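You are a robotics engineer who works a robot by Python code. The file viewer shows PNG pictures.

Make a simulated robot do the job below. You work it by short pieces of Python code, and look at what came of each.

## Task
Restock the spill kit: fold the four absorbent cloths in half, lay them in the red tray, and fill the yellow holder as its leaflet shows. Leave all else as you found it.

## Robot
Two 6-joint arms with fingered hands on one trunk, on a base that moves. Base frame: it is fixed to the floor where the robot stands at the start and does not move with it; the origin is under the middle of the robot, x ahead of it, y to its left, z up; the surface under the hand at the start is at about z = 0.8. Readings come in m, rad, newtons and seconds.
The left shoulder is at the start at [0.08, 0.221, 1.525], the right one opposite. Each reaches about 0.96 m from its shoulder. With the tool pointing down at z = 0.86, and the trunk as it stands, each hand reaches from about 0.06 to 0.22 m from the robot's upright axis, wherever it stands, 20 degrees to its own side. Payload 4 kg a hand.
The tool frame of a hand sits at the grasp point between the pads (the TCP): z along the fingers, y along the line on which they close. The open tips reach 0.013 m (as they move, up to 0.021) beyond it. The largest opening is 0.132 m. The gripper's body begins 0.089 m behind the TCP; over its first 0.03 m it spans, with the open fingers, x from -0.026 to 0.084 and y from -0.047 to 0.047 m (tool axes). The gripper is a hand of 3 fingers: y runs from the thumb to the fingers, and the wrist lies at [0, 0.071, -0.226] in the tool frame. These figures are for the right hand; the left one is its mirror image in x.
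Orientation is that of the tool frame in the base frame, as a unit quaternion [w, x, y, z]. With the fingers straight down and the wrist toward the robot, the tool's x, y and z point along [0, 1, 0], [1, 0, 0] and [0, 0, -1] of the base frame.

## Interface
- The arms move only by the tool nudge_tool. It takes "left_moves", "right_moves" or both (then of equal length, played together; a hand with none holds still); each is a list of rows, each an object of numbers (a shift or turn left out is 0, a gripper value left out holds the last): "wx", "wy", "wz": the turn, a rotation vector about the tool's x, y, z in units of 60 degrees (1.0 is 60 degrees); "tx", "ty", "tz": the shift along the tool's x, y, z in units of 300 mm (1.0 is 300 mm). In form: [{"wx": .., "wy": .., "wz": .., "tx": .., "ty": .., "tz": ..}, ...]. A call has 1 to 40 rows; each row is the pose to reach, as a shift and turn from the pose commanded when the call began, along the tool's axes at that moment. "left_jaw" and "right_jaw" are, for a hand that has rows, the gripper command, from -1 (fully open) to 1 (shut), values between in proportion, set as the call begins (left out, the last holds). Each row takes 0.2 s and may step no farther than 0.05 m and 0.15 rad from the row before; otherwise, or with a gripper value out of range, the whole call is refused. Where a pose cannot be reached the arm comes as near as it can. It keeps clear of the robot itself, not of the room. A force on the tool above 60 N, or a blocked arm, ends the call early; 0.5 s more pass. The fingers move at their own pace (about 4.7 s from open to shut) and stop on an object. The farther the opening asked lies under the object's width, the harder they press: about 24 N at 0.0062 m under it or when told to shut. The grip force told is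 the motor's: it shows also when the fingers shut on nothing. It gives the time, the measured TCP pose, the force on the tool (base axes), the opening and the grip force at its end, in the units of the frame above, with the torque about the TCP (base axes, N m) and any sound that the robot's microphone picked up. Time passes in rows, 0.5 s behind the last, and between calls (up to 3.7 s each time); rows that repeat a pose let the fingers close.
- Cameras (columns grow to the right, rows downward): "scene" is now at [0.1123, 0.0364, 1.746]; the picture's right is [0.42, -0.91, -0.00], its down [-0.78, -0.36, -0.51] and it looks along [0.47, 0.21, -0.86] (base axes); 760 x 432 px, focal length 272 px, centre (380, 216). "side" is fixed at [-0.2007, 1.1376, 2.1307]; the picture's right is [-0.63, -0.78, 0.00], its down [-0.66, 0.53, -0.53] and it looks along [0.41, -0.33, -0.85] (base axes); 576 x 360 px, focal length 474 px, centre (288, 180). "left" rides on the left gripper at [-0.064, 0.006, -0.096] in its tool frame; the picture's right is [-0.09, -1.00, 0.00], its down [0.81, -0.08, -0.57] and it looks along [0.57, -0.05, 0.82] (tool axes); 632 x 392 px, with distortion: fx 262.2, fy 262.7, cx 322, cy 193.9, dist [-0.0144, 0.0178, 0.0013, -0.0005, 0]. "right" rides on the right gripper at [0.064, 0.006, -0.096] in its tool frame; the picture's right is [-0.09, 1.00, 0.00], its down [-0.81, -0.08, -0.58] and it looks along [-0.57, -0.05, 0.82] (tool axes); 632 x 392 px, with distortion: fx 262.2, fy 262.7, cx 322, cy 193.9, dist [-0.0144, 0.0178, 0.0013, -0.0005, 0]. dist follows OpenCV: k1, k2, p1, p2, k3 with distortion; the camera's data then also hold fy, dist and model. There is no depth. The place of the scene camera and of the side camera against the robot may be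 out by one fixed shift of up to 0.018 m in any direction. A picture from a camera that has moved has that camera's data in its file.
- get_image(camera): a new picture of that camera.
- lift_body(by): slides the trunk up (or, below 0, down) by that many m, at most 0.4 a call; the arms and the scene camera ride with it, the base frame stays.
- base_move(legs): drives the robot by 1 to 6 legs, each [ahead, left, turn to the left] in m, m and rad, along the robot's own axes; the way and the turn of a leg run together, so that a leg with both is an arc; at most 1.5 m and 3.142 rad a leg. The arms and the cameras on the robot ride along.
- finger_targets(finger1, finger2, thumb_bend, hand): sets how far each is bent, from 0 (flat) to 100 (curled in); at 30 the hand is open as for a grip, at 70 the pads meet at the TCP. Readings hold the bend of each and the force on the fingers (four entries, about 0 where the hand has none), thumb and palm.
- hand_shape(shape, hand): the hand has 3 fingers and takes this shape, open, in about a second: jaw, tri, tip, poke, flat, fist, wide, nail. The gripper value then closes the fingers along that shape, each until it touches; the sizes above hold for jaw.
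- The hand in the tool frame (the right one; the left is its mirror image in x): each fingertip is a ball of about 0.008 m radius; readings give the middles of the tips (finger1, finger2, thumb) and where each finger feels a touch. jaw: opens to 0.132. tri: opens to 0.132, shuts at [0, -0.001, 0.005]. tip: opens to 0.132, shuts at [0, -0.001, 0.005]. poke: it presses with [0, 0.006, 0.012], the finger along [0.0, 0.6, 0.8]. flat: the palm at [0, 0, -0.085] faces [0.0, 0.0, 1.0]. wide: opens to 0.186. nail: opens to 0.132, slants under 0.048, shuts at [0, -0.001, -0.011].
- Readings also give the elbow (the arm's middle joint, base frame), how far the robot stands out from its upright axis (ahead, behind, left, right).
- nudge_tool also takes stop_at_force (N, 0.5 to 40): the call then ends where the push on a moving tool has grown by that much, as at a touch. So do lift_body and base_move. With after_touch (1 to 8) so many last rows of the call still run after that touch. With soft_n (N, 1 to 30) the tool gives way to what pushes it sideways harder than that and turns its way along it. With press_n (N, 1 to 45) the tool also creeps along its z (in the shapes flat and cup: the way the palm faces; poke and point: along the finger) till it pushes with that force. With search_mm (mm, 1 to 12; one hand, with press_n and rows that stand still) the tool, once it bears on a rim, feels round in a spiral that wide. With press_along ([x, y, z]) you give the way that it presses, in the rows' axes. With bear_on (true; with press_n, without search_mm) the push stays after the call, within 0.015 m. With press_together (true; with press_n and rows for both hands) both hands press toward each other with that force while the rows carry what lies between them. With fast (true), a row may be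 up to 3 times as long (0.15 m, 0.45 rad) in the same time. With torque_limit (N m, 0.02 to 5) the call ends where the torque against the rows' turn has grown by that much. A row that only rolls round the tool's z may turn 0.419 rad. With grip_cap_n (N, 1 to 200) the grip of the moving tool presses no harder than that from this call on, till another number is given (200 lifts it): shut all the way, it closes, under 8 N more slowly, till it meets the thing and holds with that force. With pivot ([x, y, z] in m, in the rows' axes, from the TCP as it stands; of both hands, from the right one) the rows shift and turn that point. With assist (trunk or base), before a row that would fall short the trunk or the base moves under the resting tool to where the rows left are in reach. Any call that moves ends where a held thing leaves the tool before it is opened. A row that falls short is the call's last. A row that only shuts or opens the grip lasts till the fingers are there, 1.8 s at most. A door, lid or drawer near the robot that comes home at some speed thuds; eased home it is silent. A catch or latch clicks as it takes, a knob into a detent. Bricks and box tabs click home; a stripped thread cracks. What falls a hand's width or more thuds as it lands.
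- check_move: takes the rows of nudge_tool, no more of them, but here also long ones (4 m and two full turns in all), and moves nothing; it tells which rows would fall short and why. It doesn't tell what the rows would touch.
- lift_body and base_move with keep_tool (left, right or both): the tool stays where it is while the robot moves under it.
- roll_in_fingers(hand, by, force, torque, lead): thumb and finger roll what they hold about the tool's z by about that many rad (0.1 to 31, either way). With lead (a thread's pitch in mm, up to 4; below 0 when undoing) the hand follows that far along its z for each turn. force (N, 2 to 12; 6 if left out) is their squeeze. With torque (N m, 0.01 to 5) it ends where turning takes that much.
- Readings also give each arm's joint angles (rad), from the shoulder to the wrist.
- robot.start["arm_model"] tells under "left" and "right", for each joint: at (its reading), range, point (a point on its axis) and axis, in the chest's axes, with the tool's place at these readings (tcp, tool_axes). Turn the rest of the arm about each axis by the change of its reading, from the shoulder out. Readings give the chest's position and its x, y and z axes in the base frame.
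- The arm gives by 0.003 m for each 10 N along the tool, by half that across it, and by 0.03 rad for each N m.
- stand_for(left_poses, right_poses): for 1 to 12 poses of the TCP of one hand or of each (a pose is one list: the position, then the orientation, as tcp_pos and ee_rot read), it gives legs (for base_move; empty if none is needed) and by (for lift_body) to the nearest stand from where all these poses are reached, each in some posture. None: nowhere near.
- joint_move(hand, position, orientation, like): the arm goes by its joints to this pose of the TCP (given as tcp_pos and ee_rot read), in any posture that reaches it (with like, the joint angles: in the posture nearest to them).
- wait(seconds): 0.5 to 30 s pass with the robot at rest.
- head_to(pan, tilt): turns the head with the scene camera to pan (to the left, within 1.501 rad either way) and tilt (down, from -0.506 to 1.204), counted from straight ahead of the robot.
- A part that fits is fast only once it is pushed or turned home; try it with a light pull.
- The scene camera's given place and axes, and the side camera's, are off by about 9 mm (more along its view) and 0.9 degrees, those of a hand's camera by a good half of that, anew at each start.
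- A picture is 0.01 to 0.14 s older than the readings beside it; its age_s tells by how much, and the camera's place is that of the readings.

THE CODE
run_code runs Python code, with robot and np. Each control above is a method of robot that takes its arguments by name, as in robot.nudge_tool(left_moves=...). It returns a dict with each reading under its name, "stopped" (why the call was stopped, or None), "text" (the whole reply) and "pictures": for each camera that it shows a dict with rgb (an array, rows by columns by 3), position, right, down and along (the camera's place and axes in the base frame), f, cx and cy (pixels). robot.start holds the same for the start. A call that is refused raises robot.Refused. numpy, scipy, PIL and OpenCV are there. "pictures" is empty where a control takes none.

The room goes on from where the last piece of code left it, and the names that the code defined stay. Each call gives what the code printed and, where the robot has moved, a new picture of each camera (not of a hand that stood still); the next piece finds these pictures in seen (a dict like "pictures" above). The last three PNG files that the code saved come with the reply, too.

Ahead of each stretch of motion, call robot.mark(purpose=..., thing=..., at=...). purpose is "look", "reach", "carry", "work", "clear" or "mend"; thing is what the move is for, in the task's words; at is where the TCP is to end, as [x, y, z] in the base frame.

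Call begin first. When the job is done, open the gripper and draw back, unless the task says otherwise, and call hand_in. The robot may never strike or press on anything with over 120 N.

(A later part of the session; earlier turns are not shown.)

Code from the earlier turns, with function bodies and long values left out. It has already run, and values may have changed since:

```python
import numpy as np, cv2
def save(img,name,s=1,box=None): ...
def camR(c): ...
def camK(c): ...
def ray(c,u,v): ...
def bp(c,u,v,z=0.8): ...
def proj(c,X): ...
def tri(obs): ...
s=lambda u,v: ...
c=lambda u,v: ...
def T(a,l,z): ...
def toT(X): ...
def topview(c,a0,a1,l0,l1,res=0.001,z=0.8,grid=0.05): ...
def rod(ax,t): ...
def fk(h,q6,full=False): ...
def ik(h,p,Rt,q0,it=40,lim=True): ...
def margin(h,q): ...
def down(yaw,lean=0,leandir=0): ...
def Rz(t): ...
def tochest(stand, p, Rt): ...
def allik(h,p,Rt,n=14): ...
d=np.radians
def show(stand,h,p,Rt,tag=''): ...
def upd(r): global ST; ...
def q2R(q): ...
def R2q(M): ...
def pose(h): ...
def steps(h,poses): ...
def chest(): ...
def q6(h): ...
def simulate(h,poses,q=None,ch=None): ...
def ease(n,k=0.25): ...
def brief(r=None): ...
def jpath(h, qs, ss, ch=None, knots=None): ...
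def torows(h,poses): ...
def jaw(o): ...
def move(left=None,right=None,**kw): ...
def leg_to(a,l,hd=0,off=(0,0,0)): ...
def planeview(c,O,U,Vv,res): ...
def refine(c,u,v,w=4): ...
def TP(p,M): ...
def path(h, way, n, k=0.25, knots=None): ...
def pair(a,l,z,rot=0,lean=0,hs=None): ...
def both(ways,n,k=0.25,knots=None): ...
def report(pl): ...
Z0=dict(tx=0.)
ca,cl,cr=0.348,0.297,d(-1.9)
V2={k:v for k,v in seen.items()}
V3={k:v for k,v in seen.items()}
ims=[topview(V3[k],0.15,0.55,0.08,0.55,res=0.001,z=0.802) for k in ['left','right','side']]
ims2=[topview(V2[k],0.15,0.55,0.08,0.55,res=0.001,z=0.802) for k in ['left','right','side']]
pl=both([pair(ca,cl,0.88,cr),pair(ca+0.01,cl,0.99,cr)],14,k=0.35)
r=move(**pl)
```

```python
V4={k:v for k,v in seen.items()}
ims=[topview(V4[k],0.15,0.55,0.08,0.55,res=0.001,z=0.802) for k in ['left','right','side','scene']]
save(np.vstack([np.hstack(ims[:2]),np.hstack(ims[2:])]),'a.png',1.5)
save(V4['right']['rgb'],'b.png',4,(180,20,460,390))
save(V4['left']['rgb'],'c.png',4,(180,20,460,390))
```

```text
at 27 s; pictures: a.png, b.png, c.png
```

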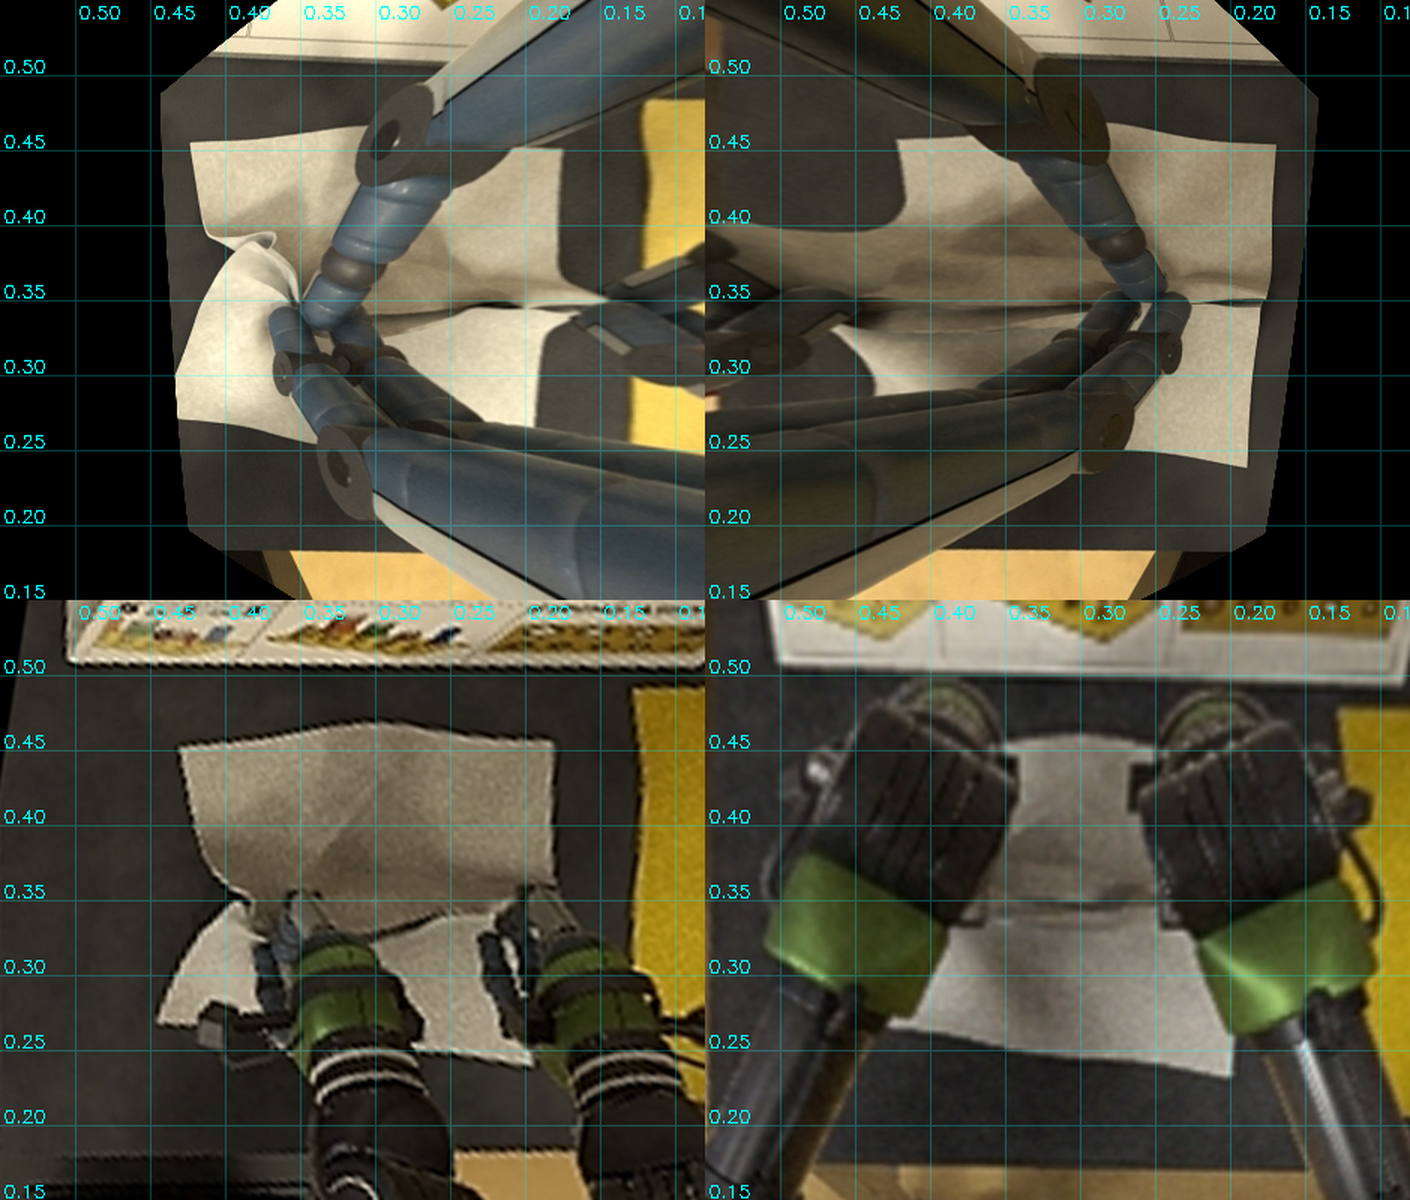

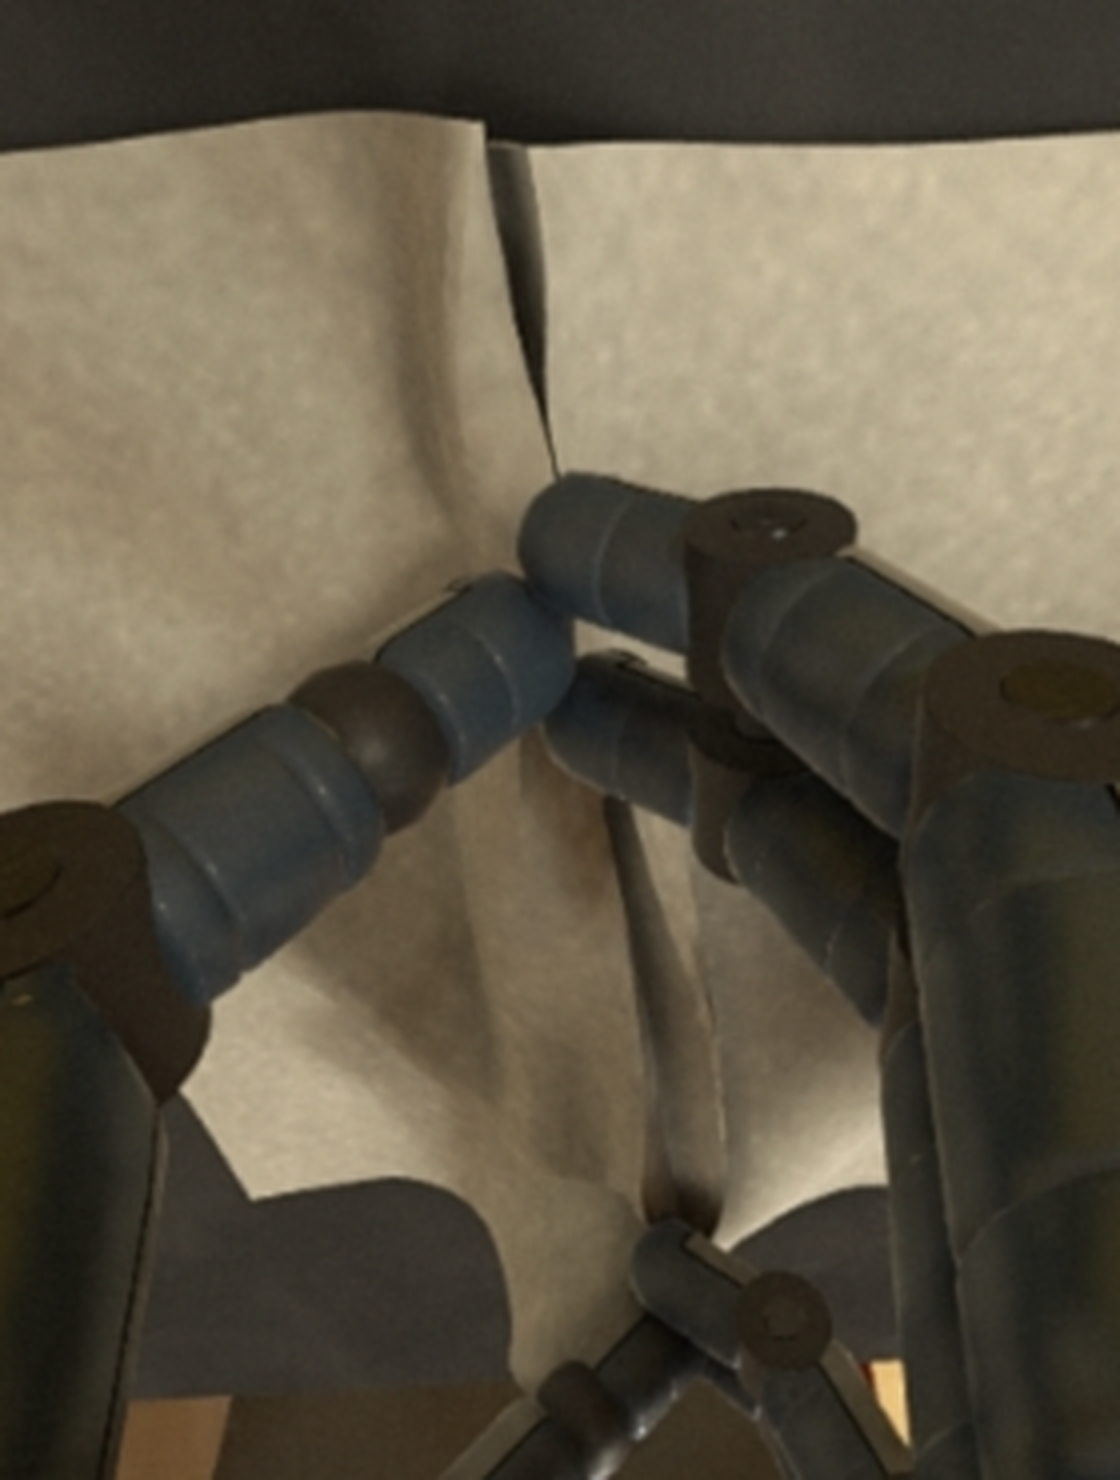

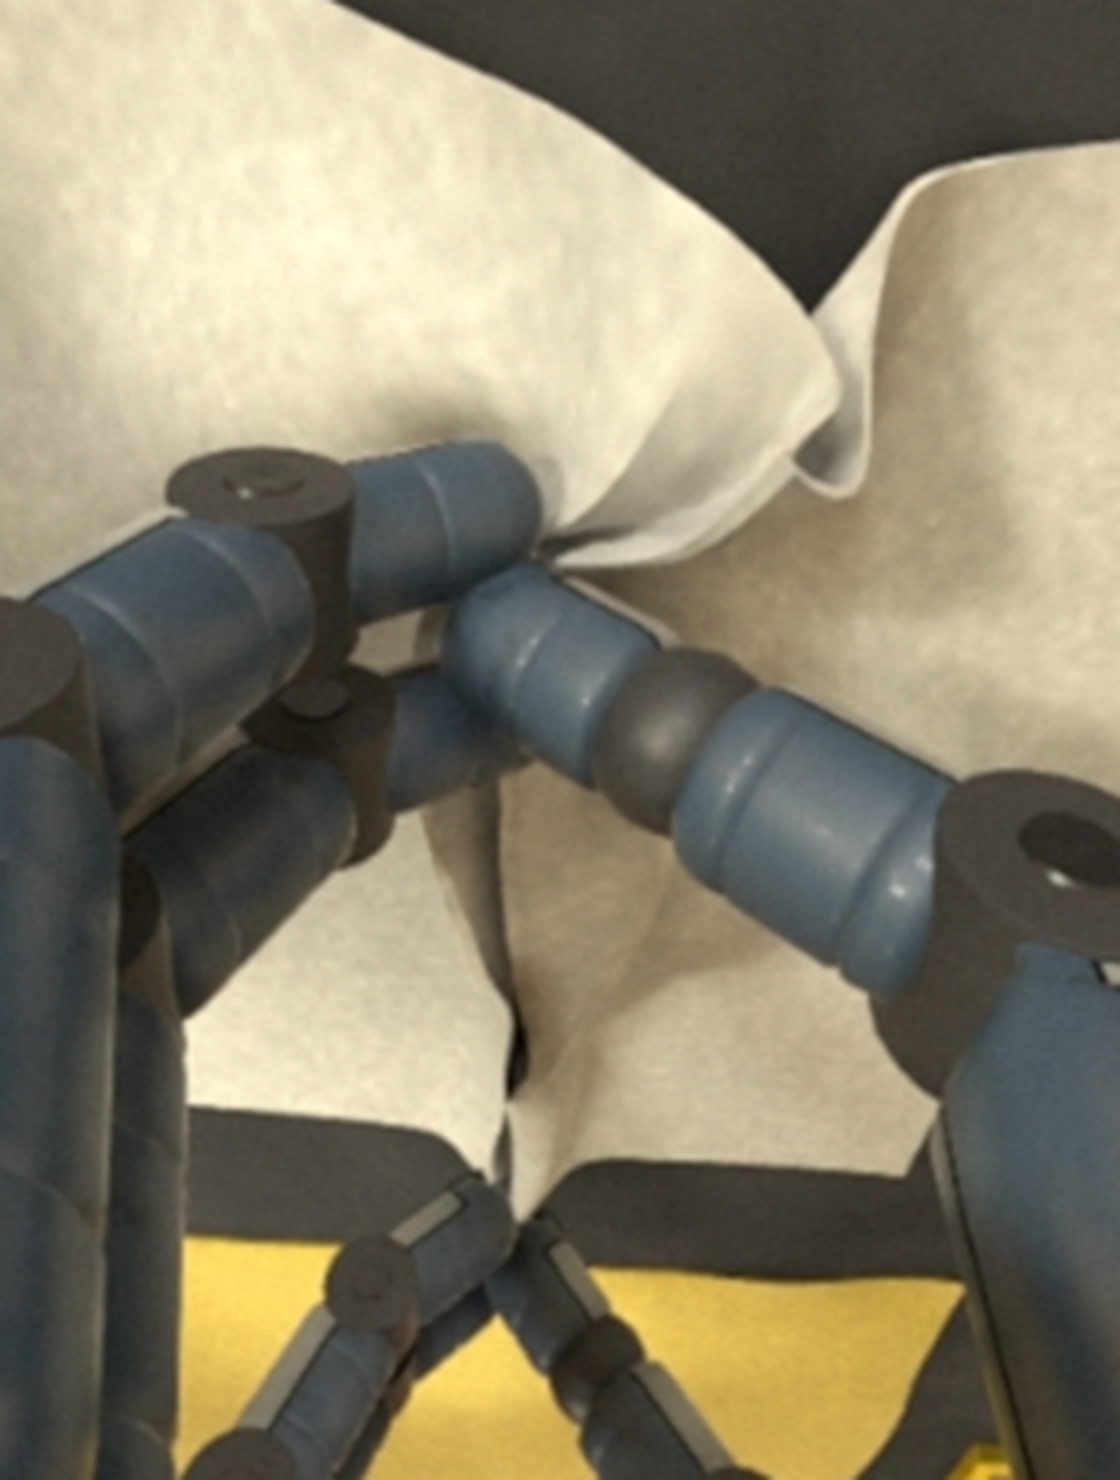

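```python
robot.mark(purpose='mend',thing='white absorbent cloth: pinch the ridge anew with the right hand',at=T(0.347,0.228,0.816).tolist())
M=down(np.pi+cr)
pl={'right':path('right',[TP([0.347,0.228,0.85],M),TP([0.347,0.228,0.8155],M)],10,knots=[0,0.5,1])}
r=move(**pl,right_jaw=jaw(0.05));brief()
V5={k:robot.get_image(camera=k)['pictures'][k] for k in ['left','right']}
save(V5['right']['rgb'],'a.png',2.2);save(V5['left']['rgb'],'b.png',2.2)
```

```text
t 29.8 stopped None base [-0.3115, 0.0862, 1.03] chest z 1.3954
  left T [0.3504 0.3691 0.8607] F [1.5, 0.0, 1.7] open 0.0006 grip 23.7 q [-0.506 -0.141  2.023 -0.318 -1.262 -2.651]
  right T [0.3468 0.2278 0.8158] F [-0.4, -0.3, 0.0] open 0.0498 grip 0.0 q [-0.475 -0.18   1.927 -0.342 -1.133 -2.602]
at 30 s; pictures: scene, right, side, a.png, b.png
```

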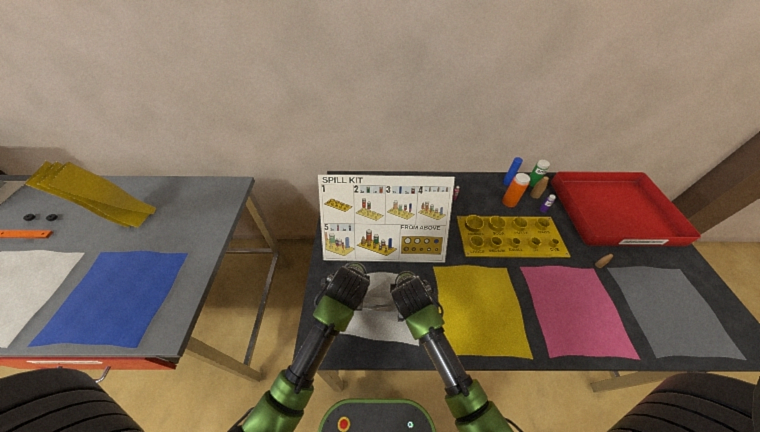

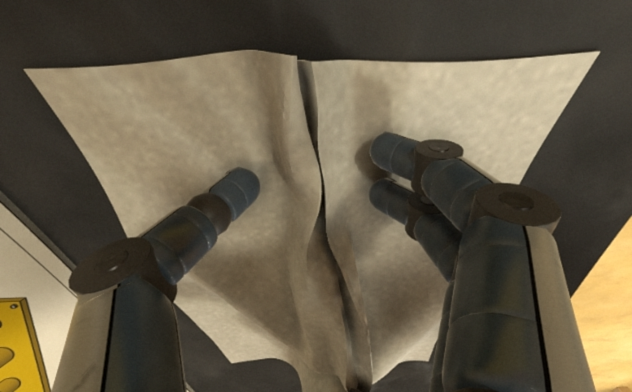

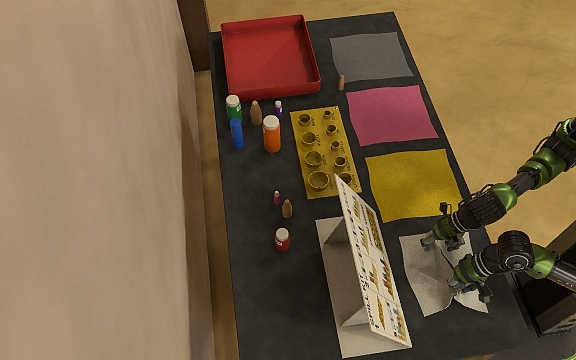

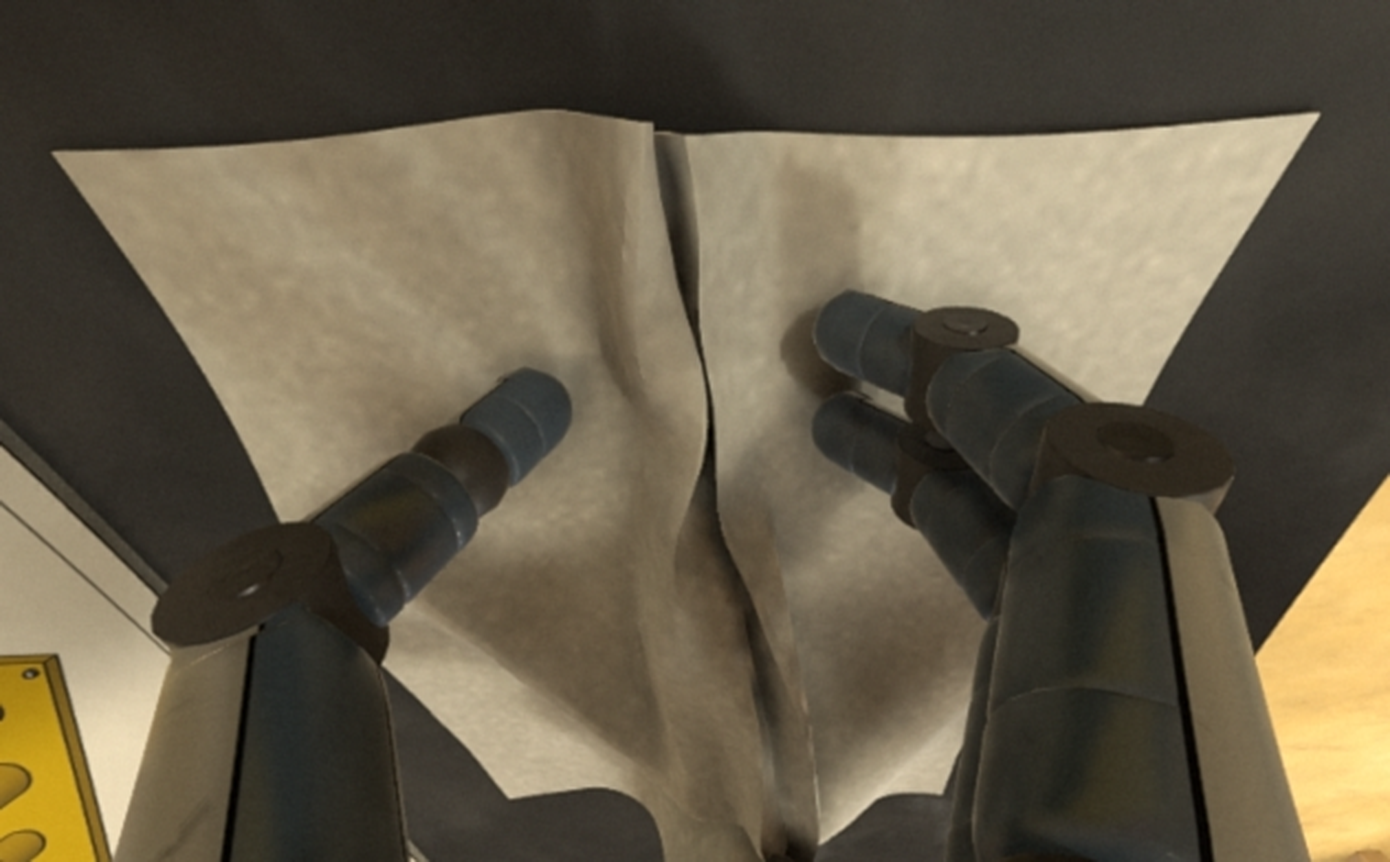

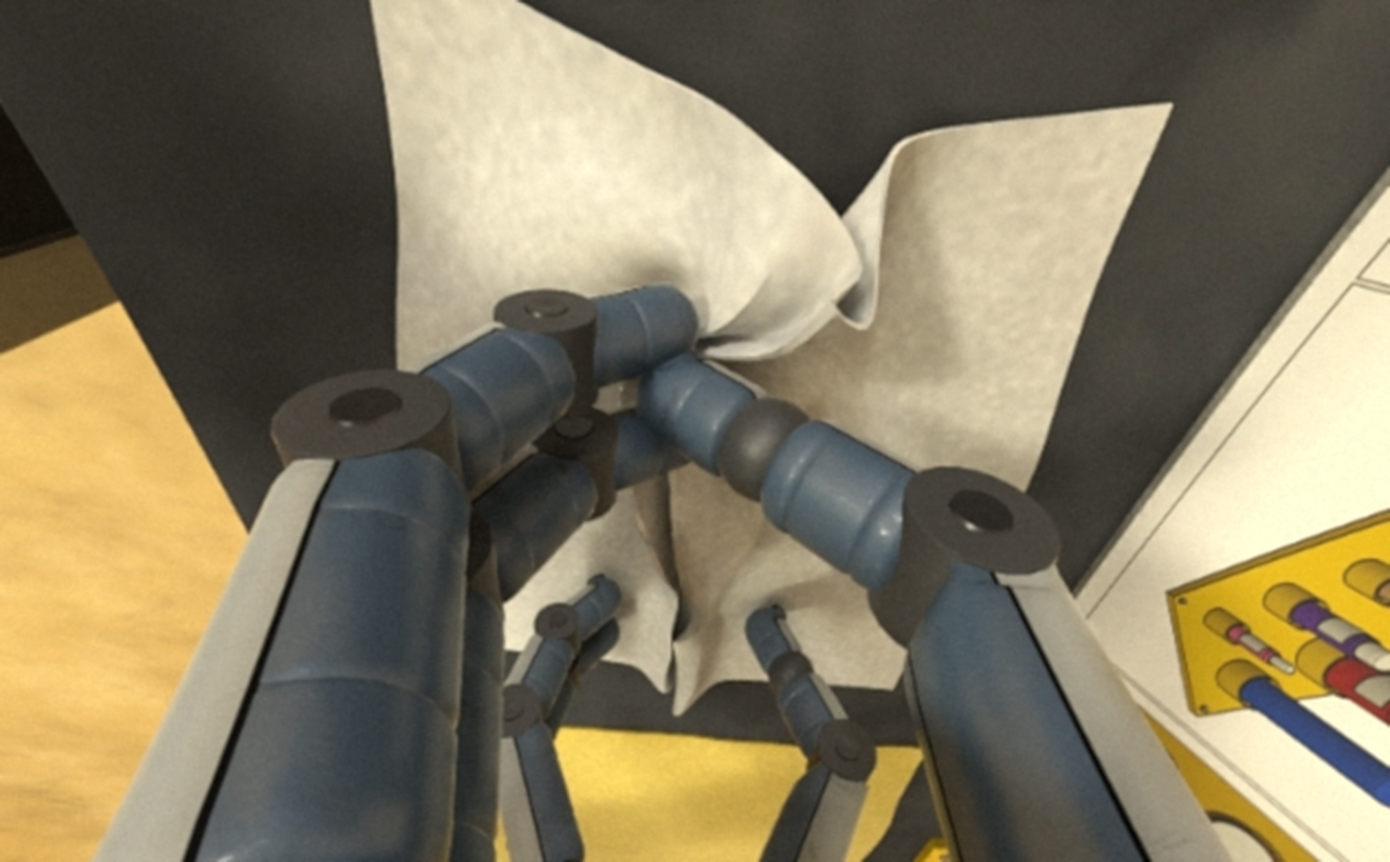

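```python
r=upd(robot.nudge_tool(right_moves=[Z0]*10,right_jaw=1,grip_cap_n=12));brief();print(r['left_fingertips'],r['right_fingertips'],r['right_finger forces'])
V5={k:robot.get_image(camera=k)['pictures'][k] for k in ['left','right']}
save(V5['right']['rgb'],'a.png',4,(180,20,460,390));save(V5['left']['rgb'],'b.png',4,(180,20,460,390))
```

```text
t 34.2 stopped None base [-0.3115, 0.0862, 1.03] chest z 1.3954
  left T [0.3504 0.3691 0.8607] F [1.5, 0.3, 2.0] open 0.0006 grip 24.1 q [-0.506 -0.141  2.023 -0.316 -1.262 -2.651]
  right T [0.3469 0.228  0.8168] F [-0.7, -0.8, 2.5] open 0.0 grip 12.4 q [-0.473 -0.18   1.929 -0.339 -1.134 -2.604]
[[-0.0118, 0.0145, 0.0042], [0.0125, 0.01, 0.0029], [0.0, 0.0088, -0.0016]] [[0.0128, 0.0063, 0.0056], [-0.0121, 0.0089, 0.0071], [0.0002, -0.0091, 0.0044]] [0.0, 0.0, 0.1, 0.1, 0.0, 0.1]
at 35 s; pictures: scene, right, side, a.png, b.png
```

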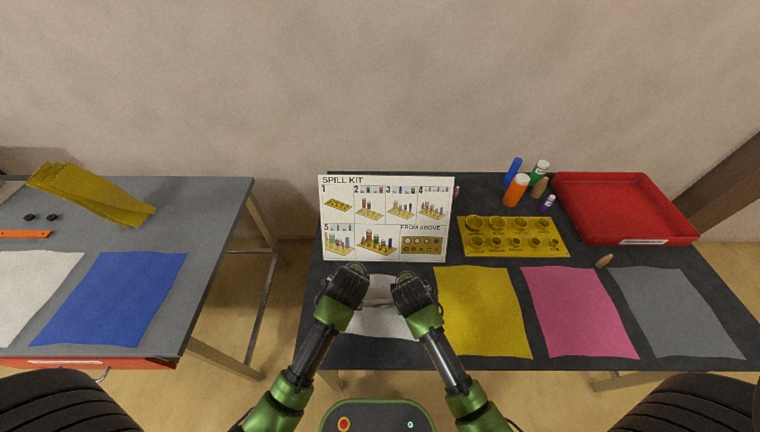

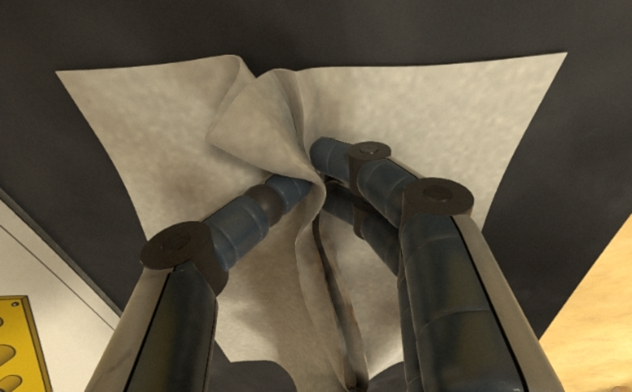

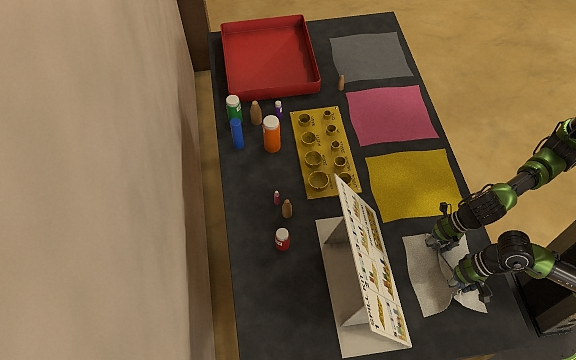

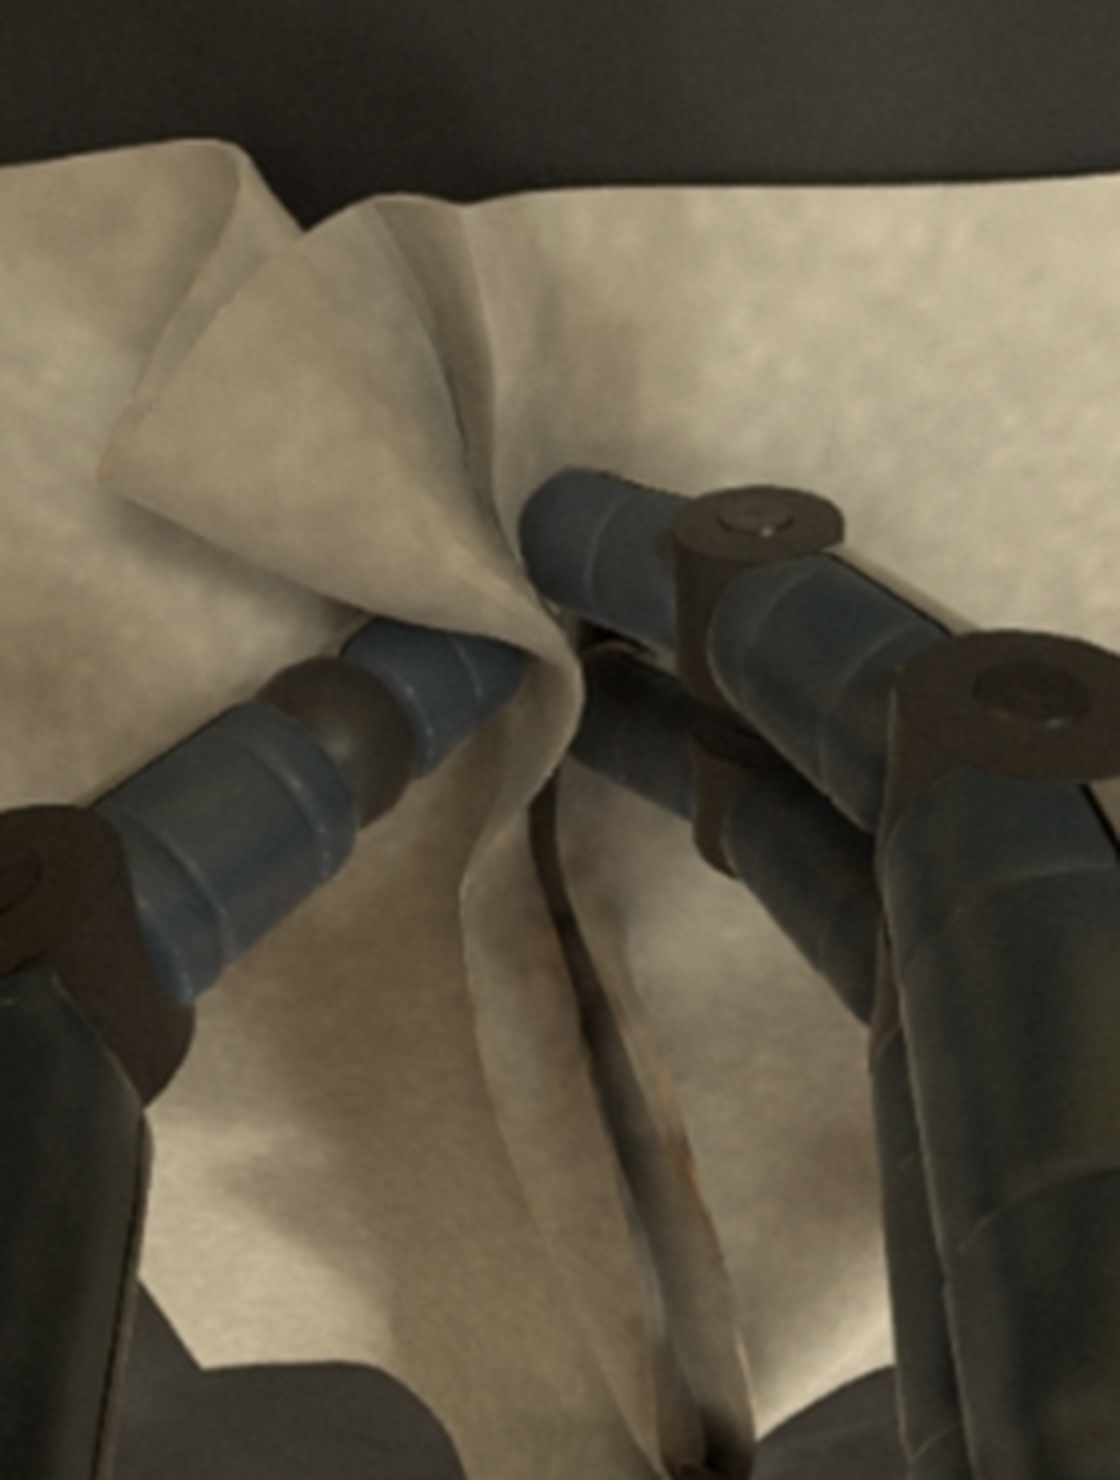

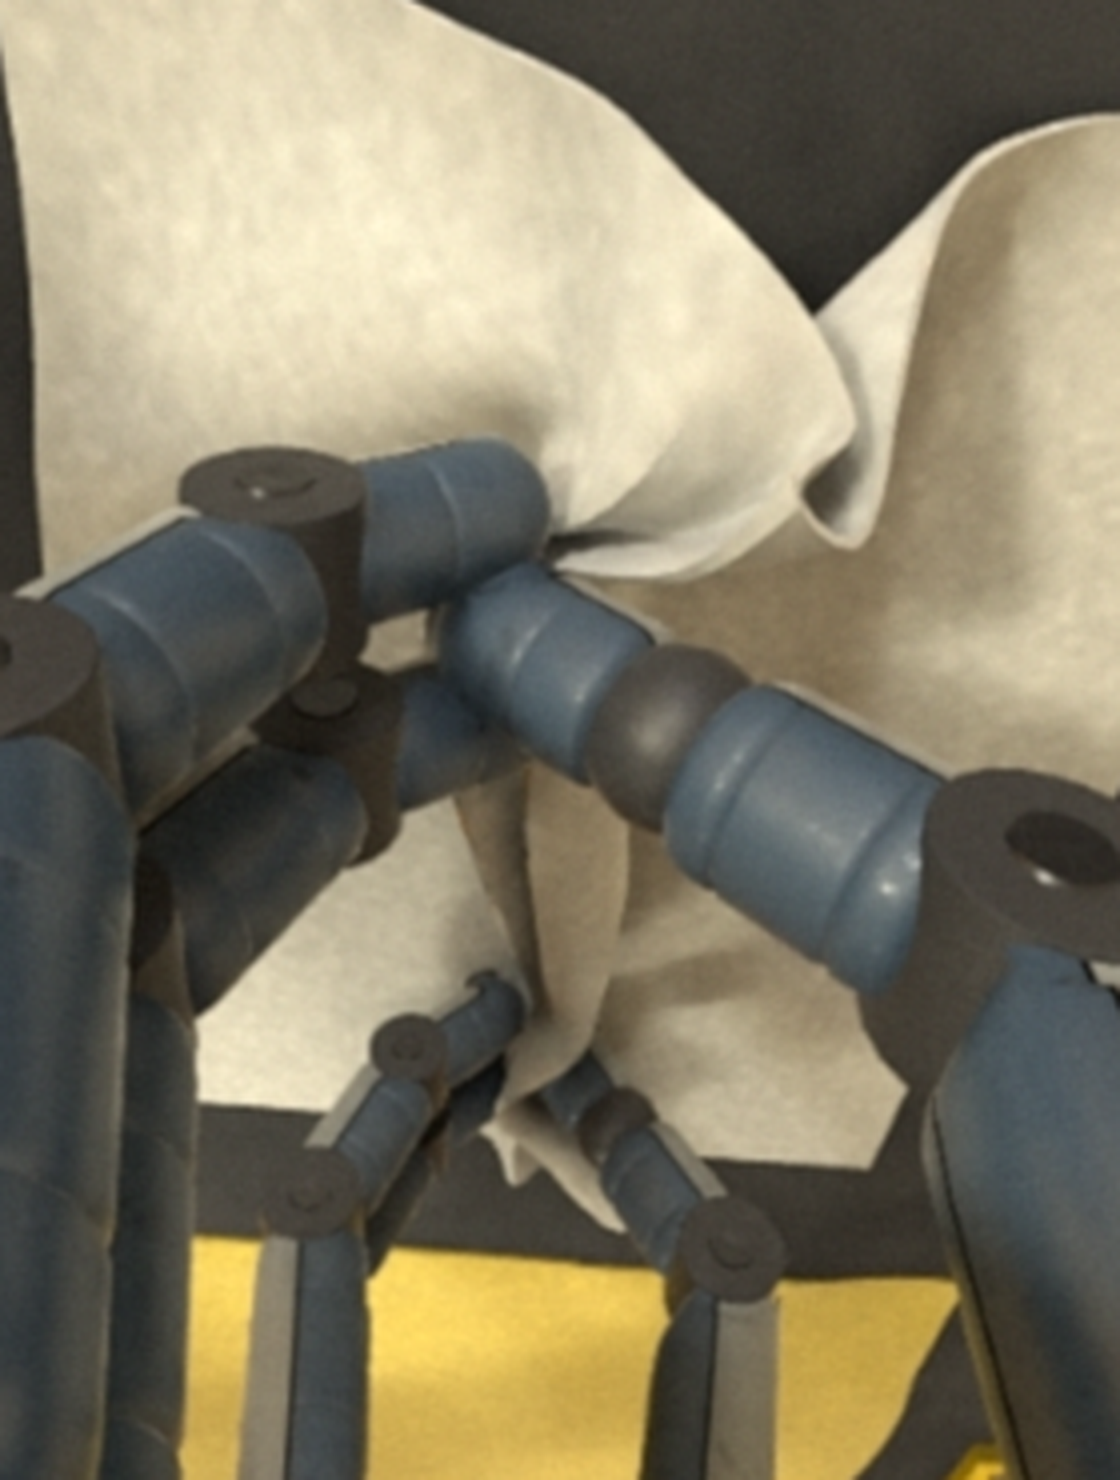

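```python
robot.mark(purpose='work',thing='white absorbent cloth: lift it by the midline so it folds in half',at=T(ca+0.01,cl,0.97).tolist())
pl=both([pair(ca,cl+0.001,0.868,cr,hs=0.0705),pair(ca+0.01,cl+0.001,0.97,cr,hs=0.0705)],16,k=0.3,knots=[0,0.35,1]);report(pl)
r=move(**pl);brief();print(r['left_fingertips'],r['right_fingertips'])
```

```text
left steps [0.016 0.002] err 0.0001 margin [1.36 1.02 0.35 2.55 0.44 0.23] elbow z 1.019 q5 -1.26
right steps [0.013 0.001] err 0.0001 margin [1.4  0.98 0.33 2.53 0.43 0.24] elbow z 1.019 q5 -1.14
t 37.4 stopped stopped in row 11 (left hand): the held thing left the tool; the commanded pose is now the measured one base [-0.3115, 0.0862, 1.03] chest z 1.3953
  left T [0.353  0.3687 0.9042] F [-0.5, 0.4, 2.1] open 0.0016 grip 15.4 q [-0.51  -0.105  2.117 -0.316 -1.386 -2.691]
  right T [0.3479 0.2274 0.9185] F [-0.3, 0.2, -1.4] open 0.0 grip 12.1 q [-0.473 -0.117  2.175 -0.311 -1.426 -2.707]
[[-0.0122, 0.0095, 0.0025], [0.0119, 0.009, 0.0026], [-0.0002, 0.0092, -0.0028]] [[0.0128, 0.0063, 0.0056], [-0.0121, 0.0089, 0.0071], [0.0002, -0.0091, 0.0044]]
at 37 s; pictures: scene, right, left, side
```

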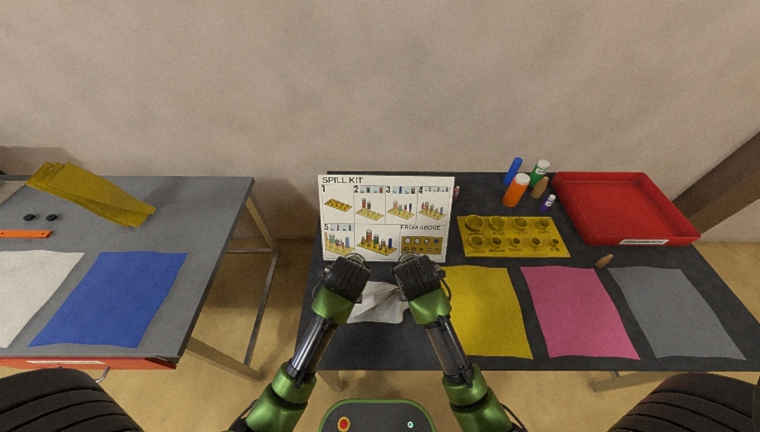

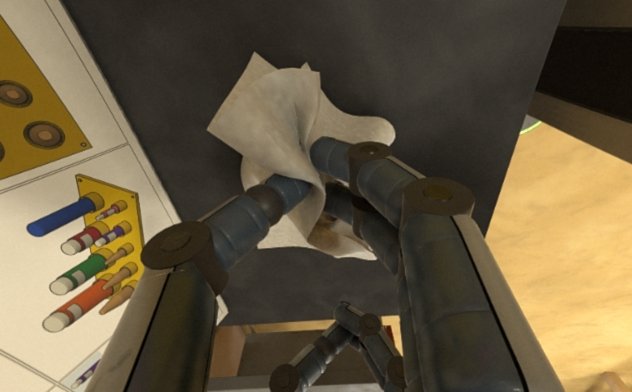

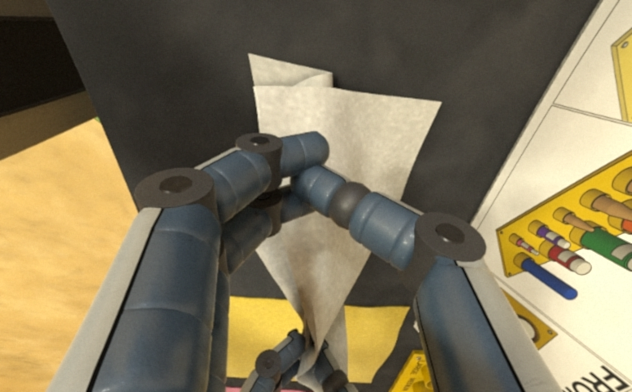

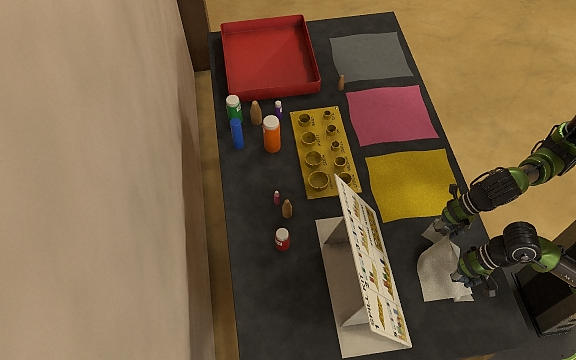

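```python
V6={k:v for k,v in seen.items()}
ims=[topview(V6[k],0.15,0.55,0.08,0.55,res=0.001,z=0.802) for k in ['left','right','side','scene']]
save(np.vstack([np.hstack(ims[:2]),np.hstack(ims[2:])]),'a.png',1.5)
save(V6['right']['rgb'],'b.png',4,(180,20,460,390))
save(V6['left']['rgb'],'c.png',4,(180,20,460,390))
```

```text
at 37 s; pictures: a.png, b.png, c.png
```

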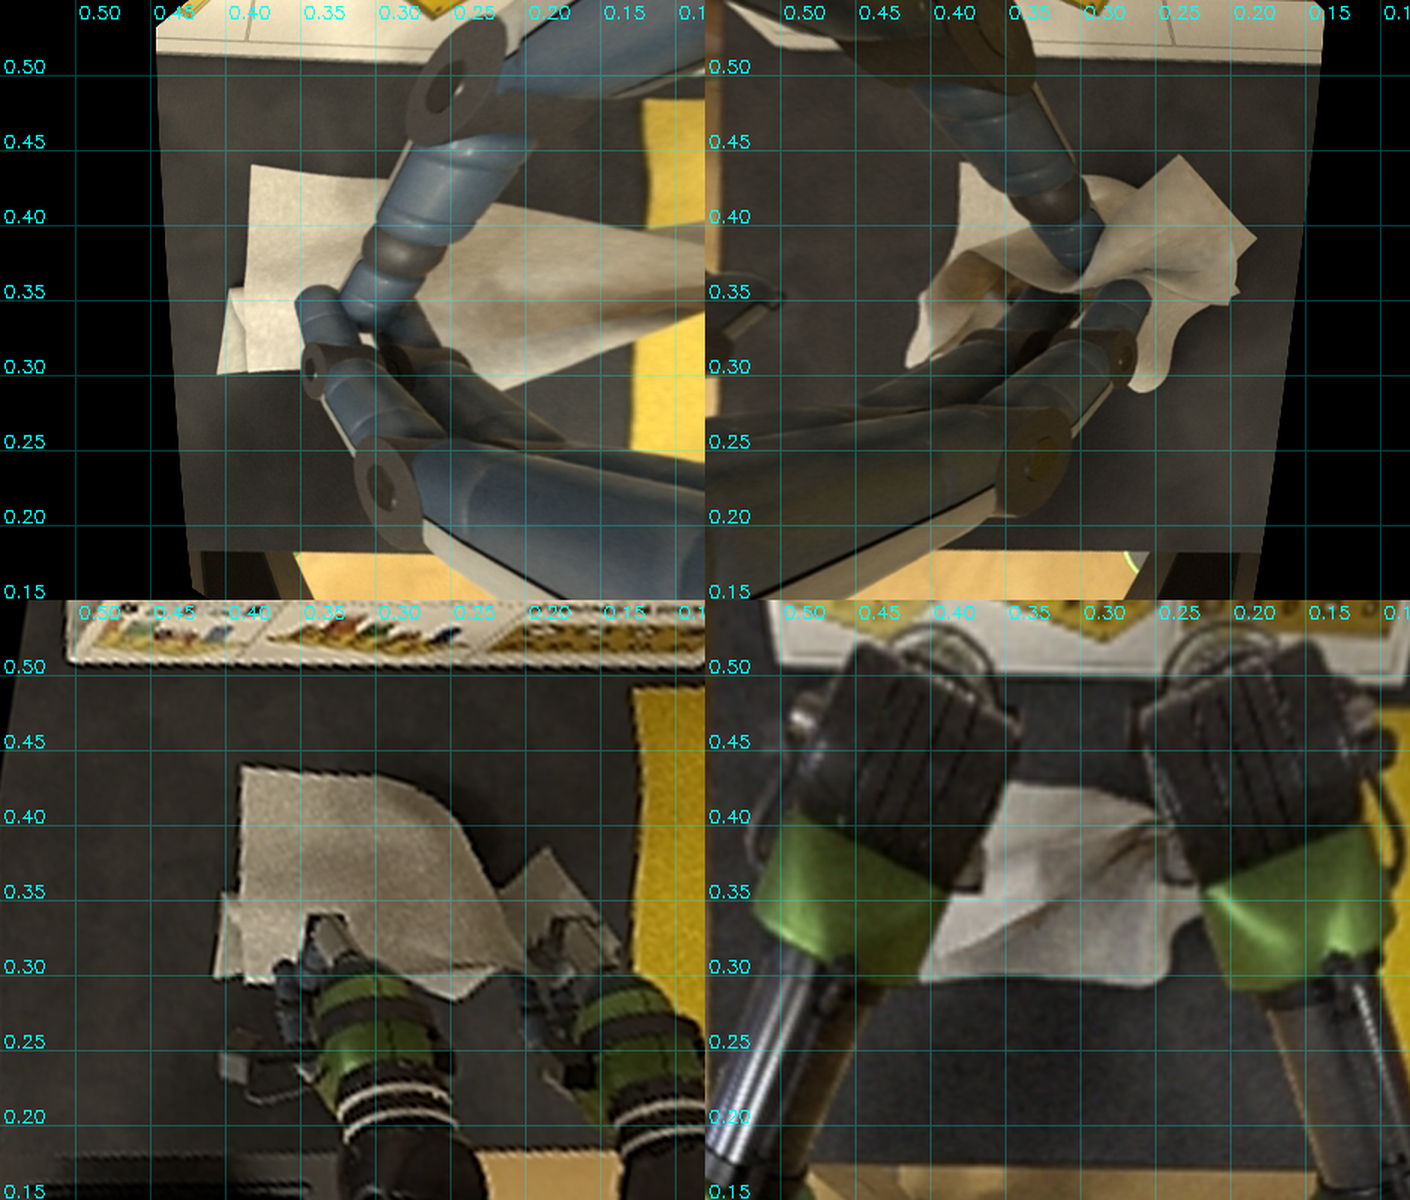

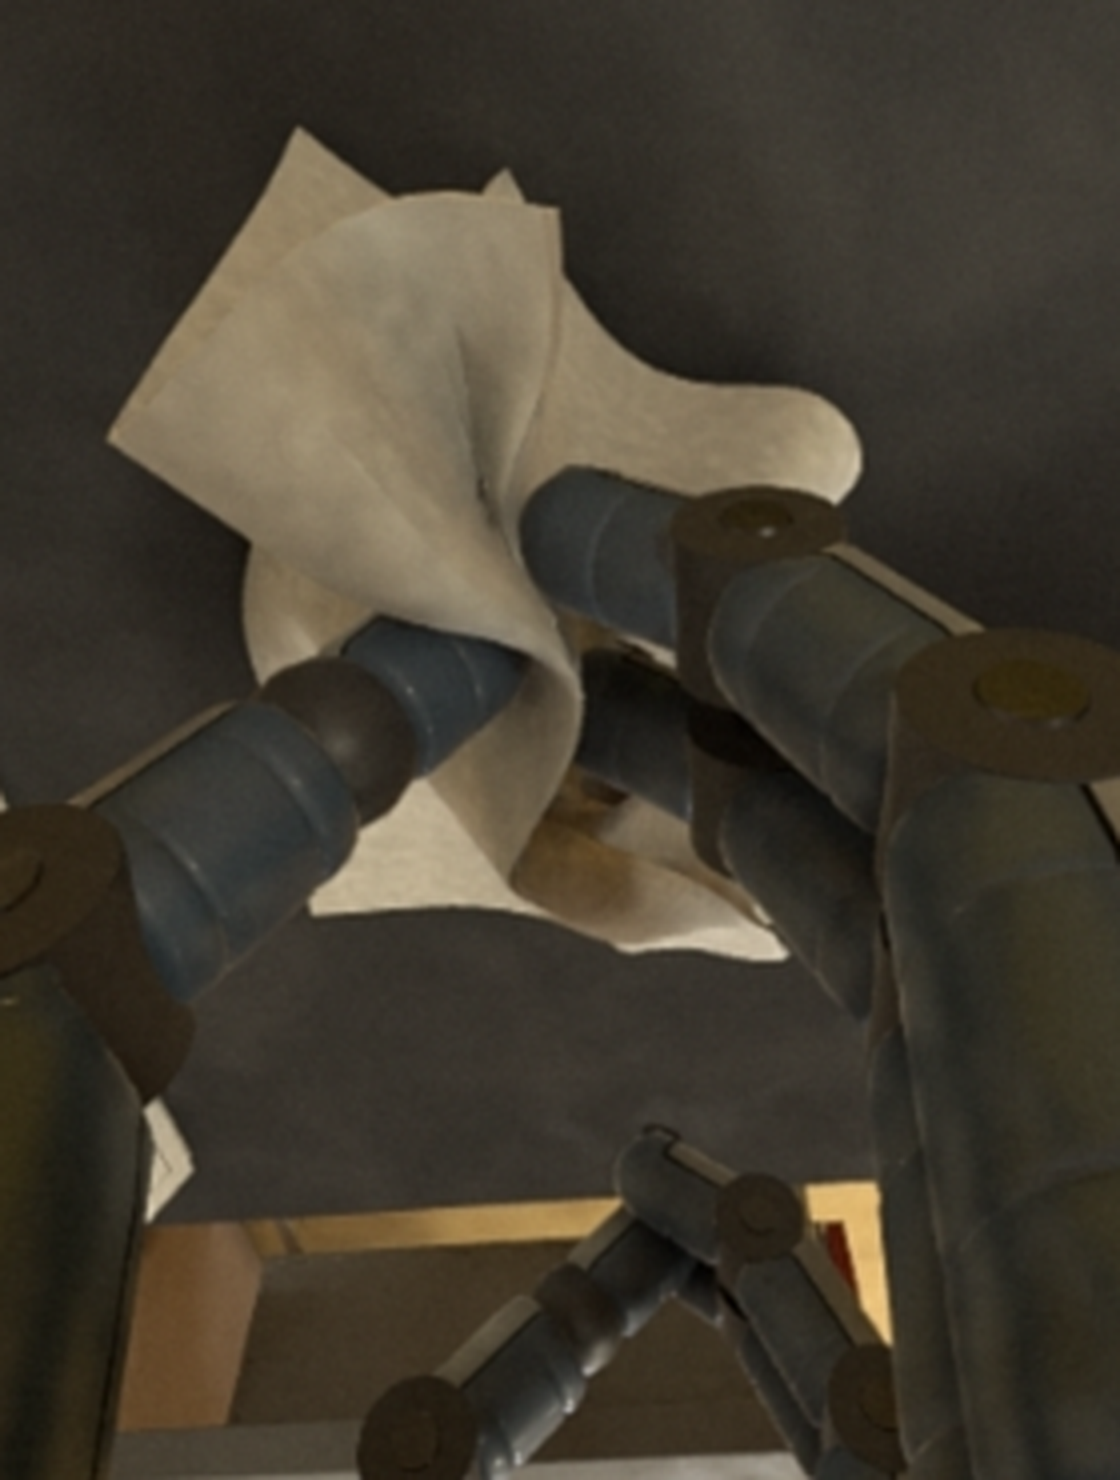

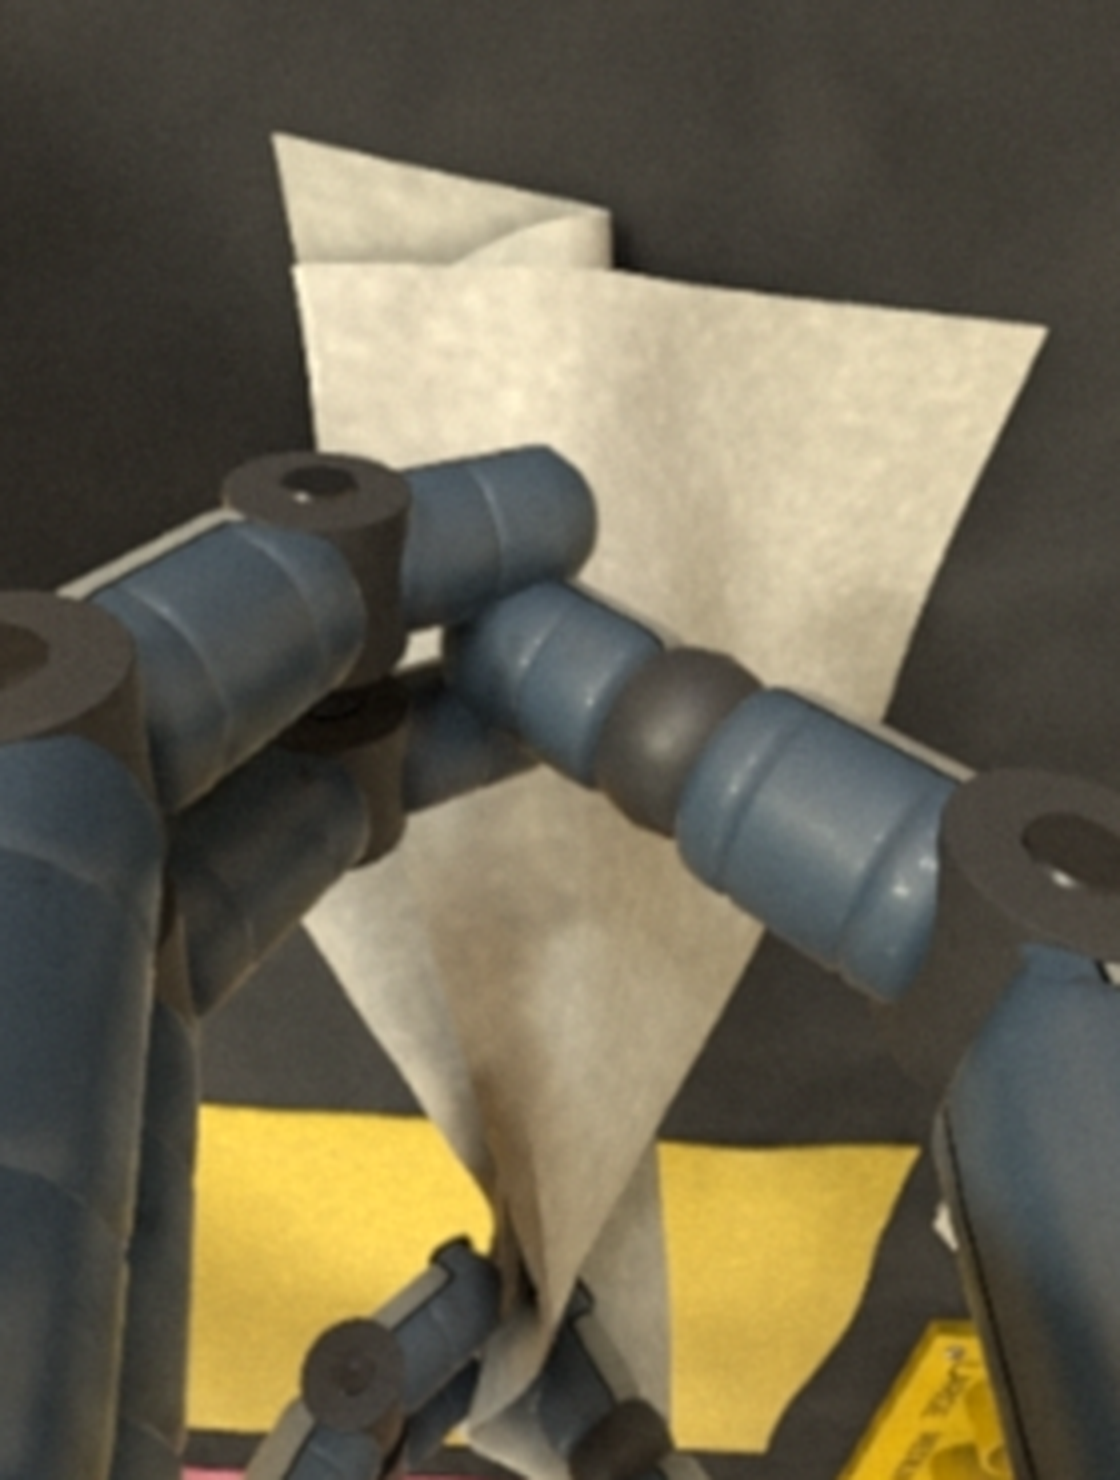

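```python
c6=V6['left']
print(toT(bp(c6,*refine(c6,441,102),0.802)))
X,e=tri([(V6['right'],254,52),(V6['side'],434,220)]);print('far right corner',toT(X),e)
robot.mark(purpose='mend',thing='white absorbent cloth: pinch its far left corner',at=T(0.400,0.356,0.815).tolist())
M=down(np.pi+d(-3))
pl={'left':path('left',[TP([0.395,0.357,0.86],M),TP([0.400,0.356,0.8175],M)],10)};report(pl)
r=move(**pl,left_jaw=jaw(0.042));brief()
```

```text
[0.4408 0.3829 0.802 ]
far right corner [0.3682 0.1788 0.887 ] [array([8.5, 7.7]), array([-1.2, -1. ])]
left steps [0.014 0.006] err 0.0 margin [1.37 1.06 0.48 2.56 0.63 0.29] elbow z 1.019 q5 -1.11
t 40.1 stopped None base [-0.3115, 0.0862, 1.03] chest z 1.3954
  left T [0.4001 0.3558 0.8181] F [0.7, 0.8, 2.8] open 0.0422 grip 0.0 q [-0.473 -0.03   1.782 -0.307 -1.121 -2.669]
  right T [0.3479 0.2276 0.9186] F [-0.2, 0.4, -1.8] open 0.0 grip 12.2 q [-0.473 -0.117  2.175 -0.311 -1.426 -2.707]
at 40 s; pictures: scene, left, side
```

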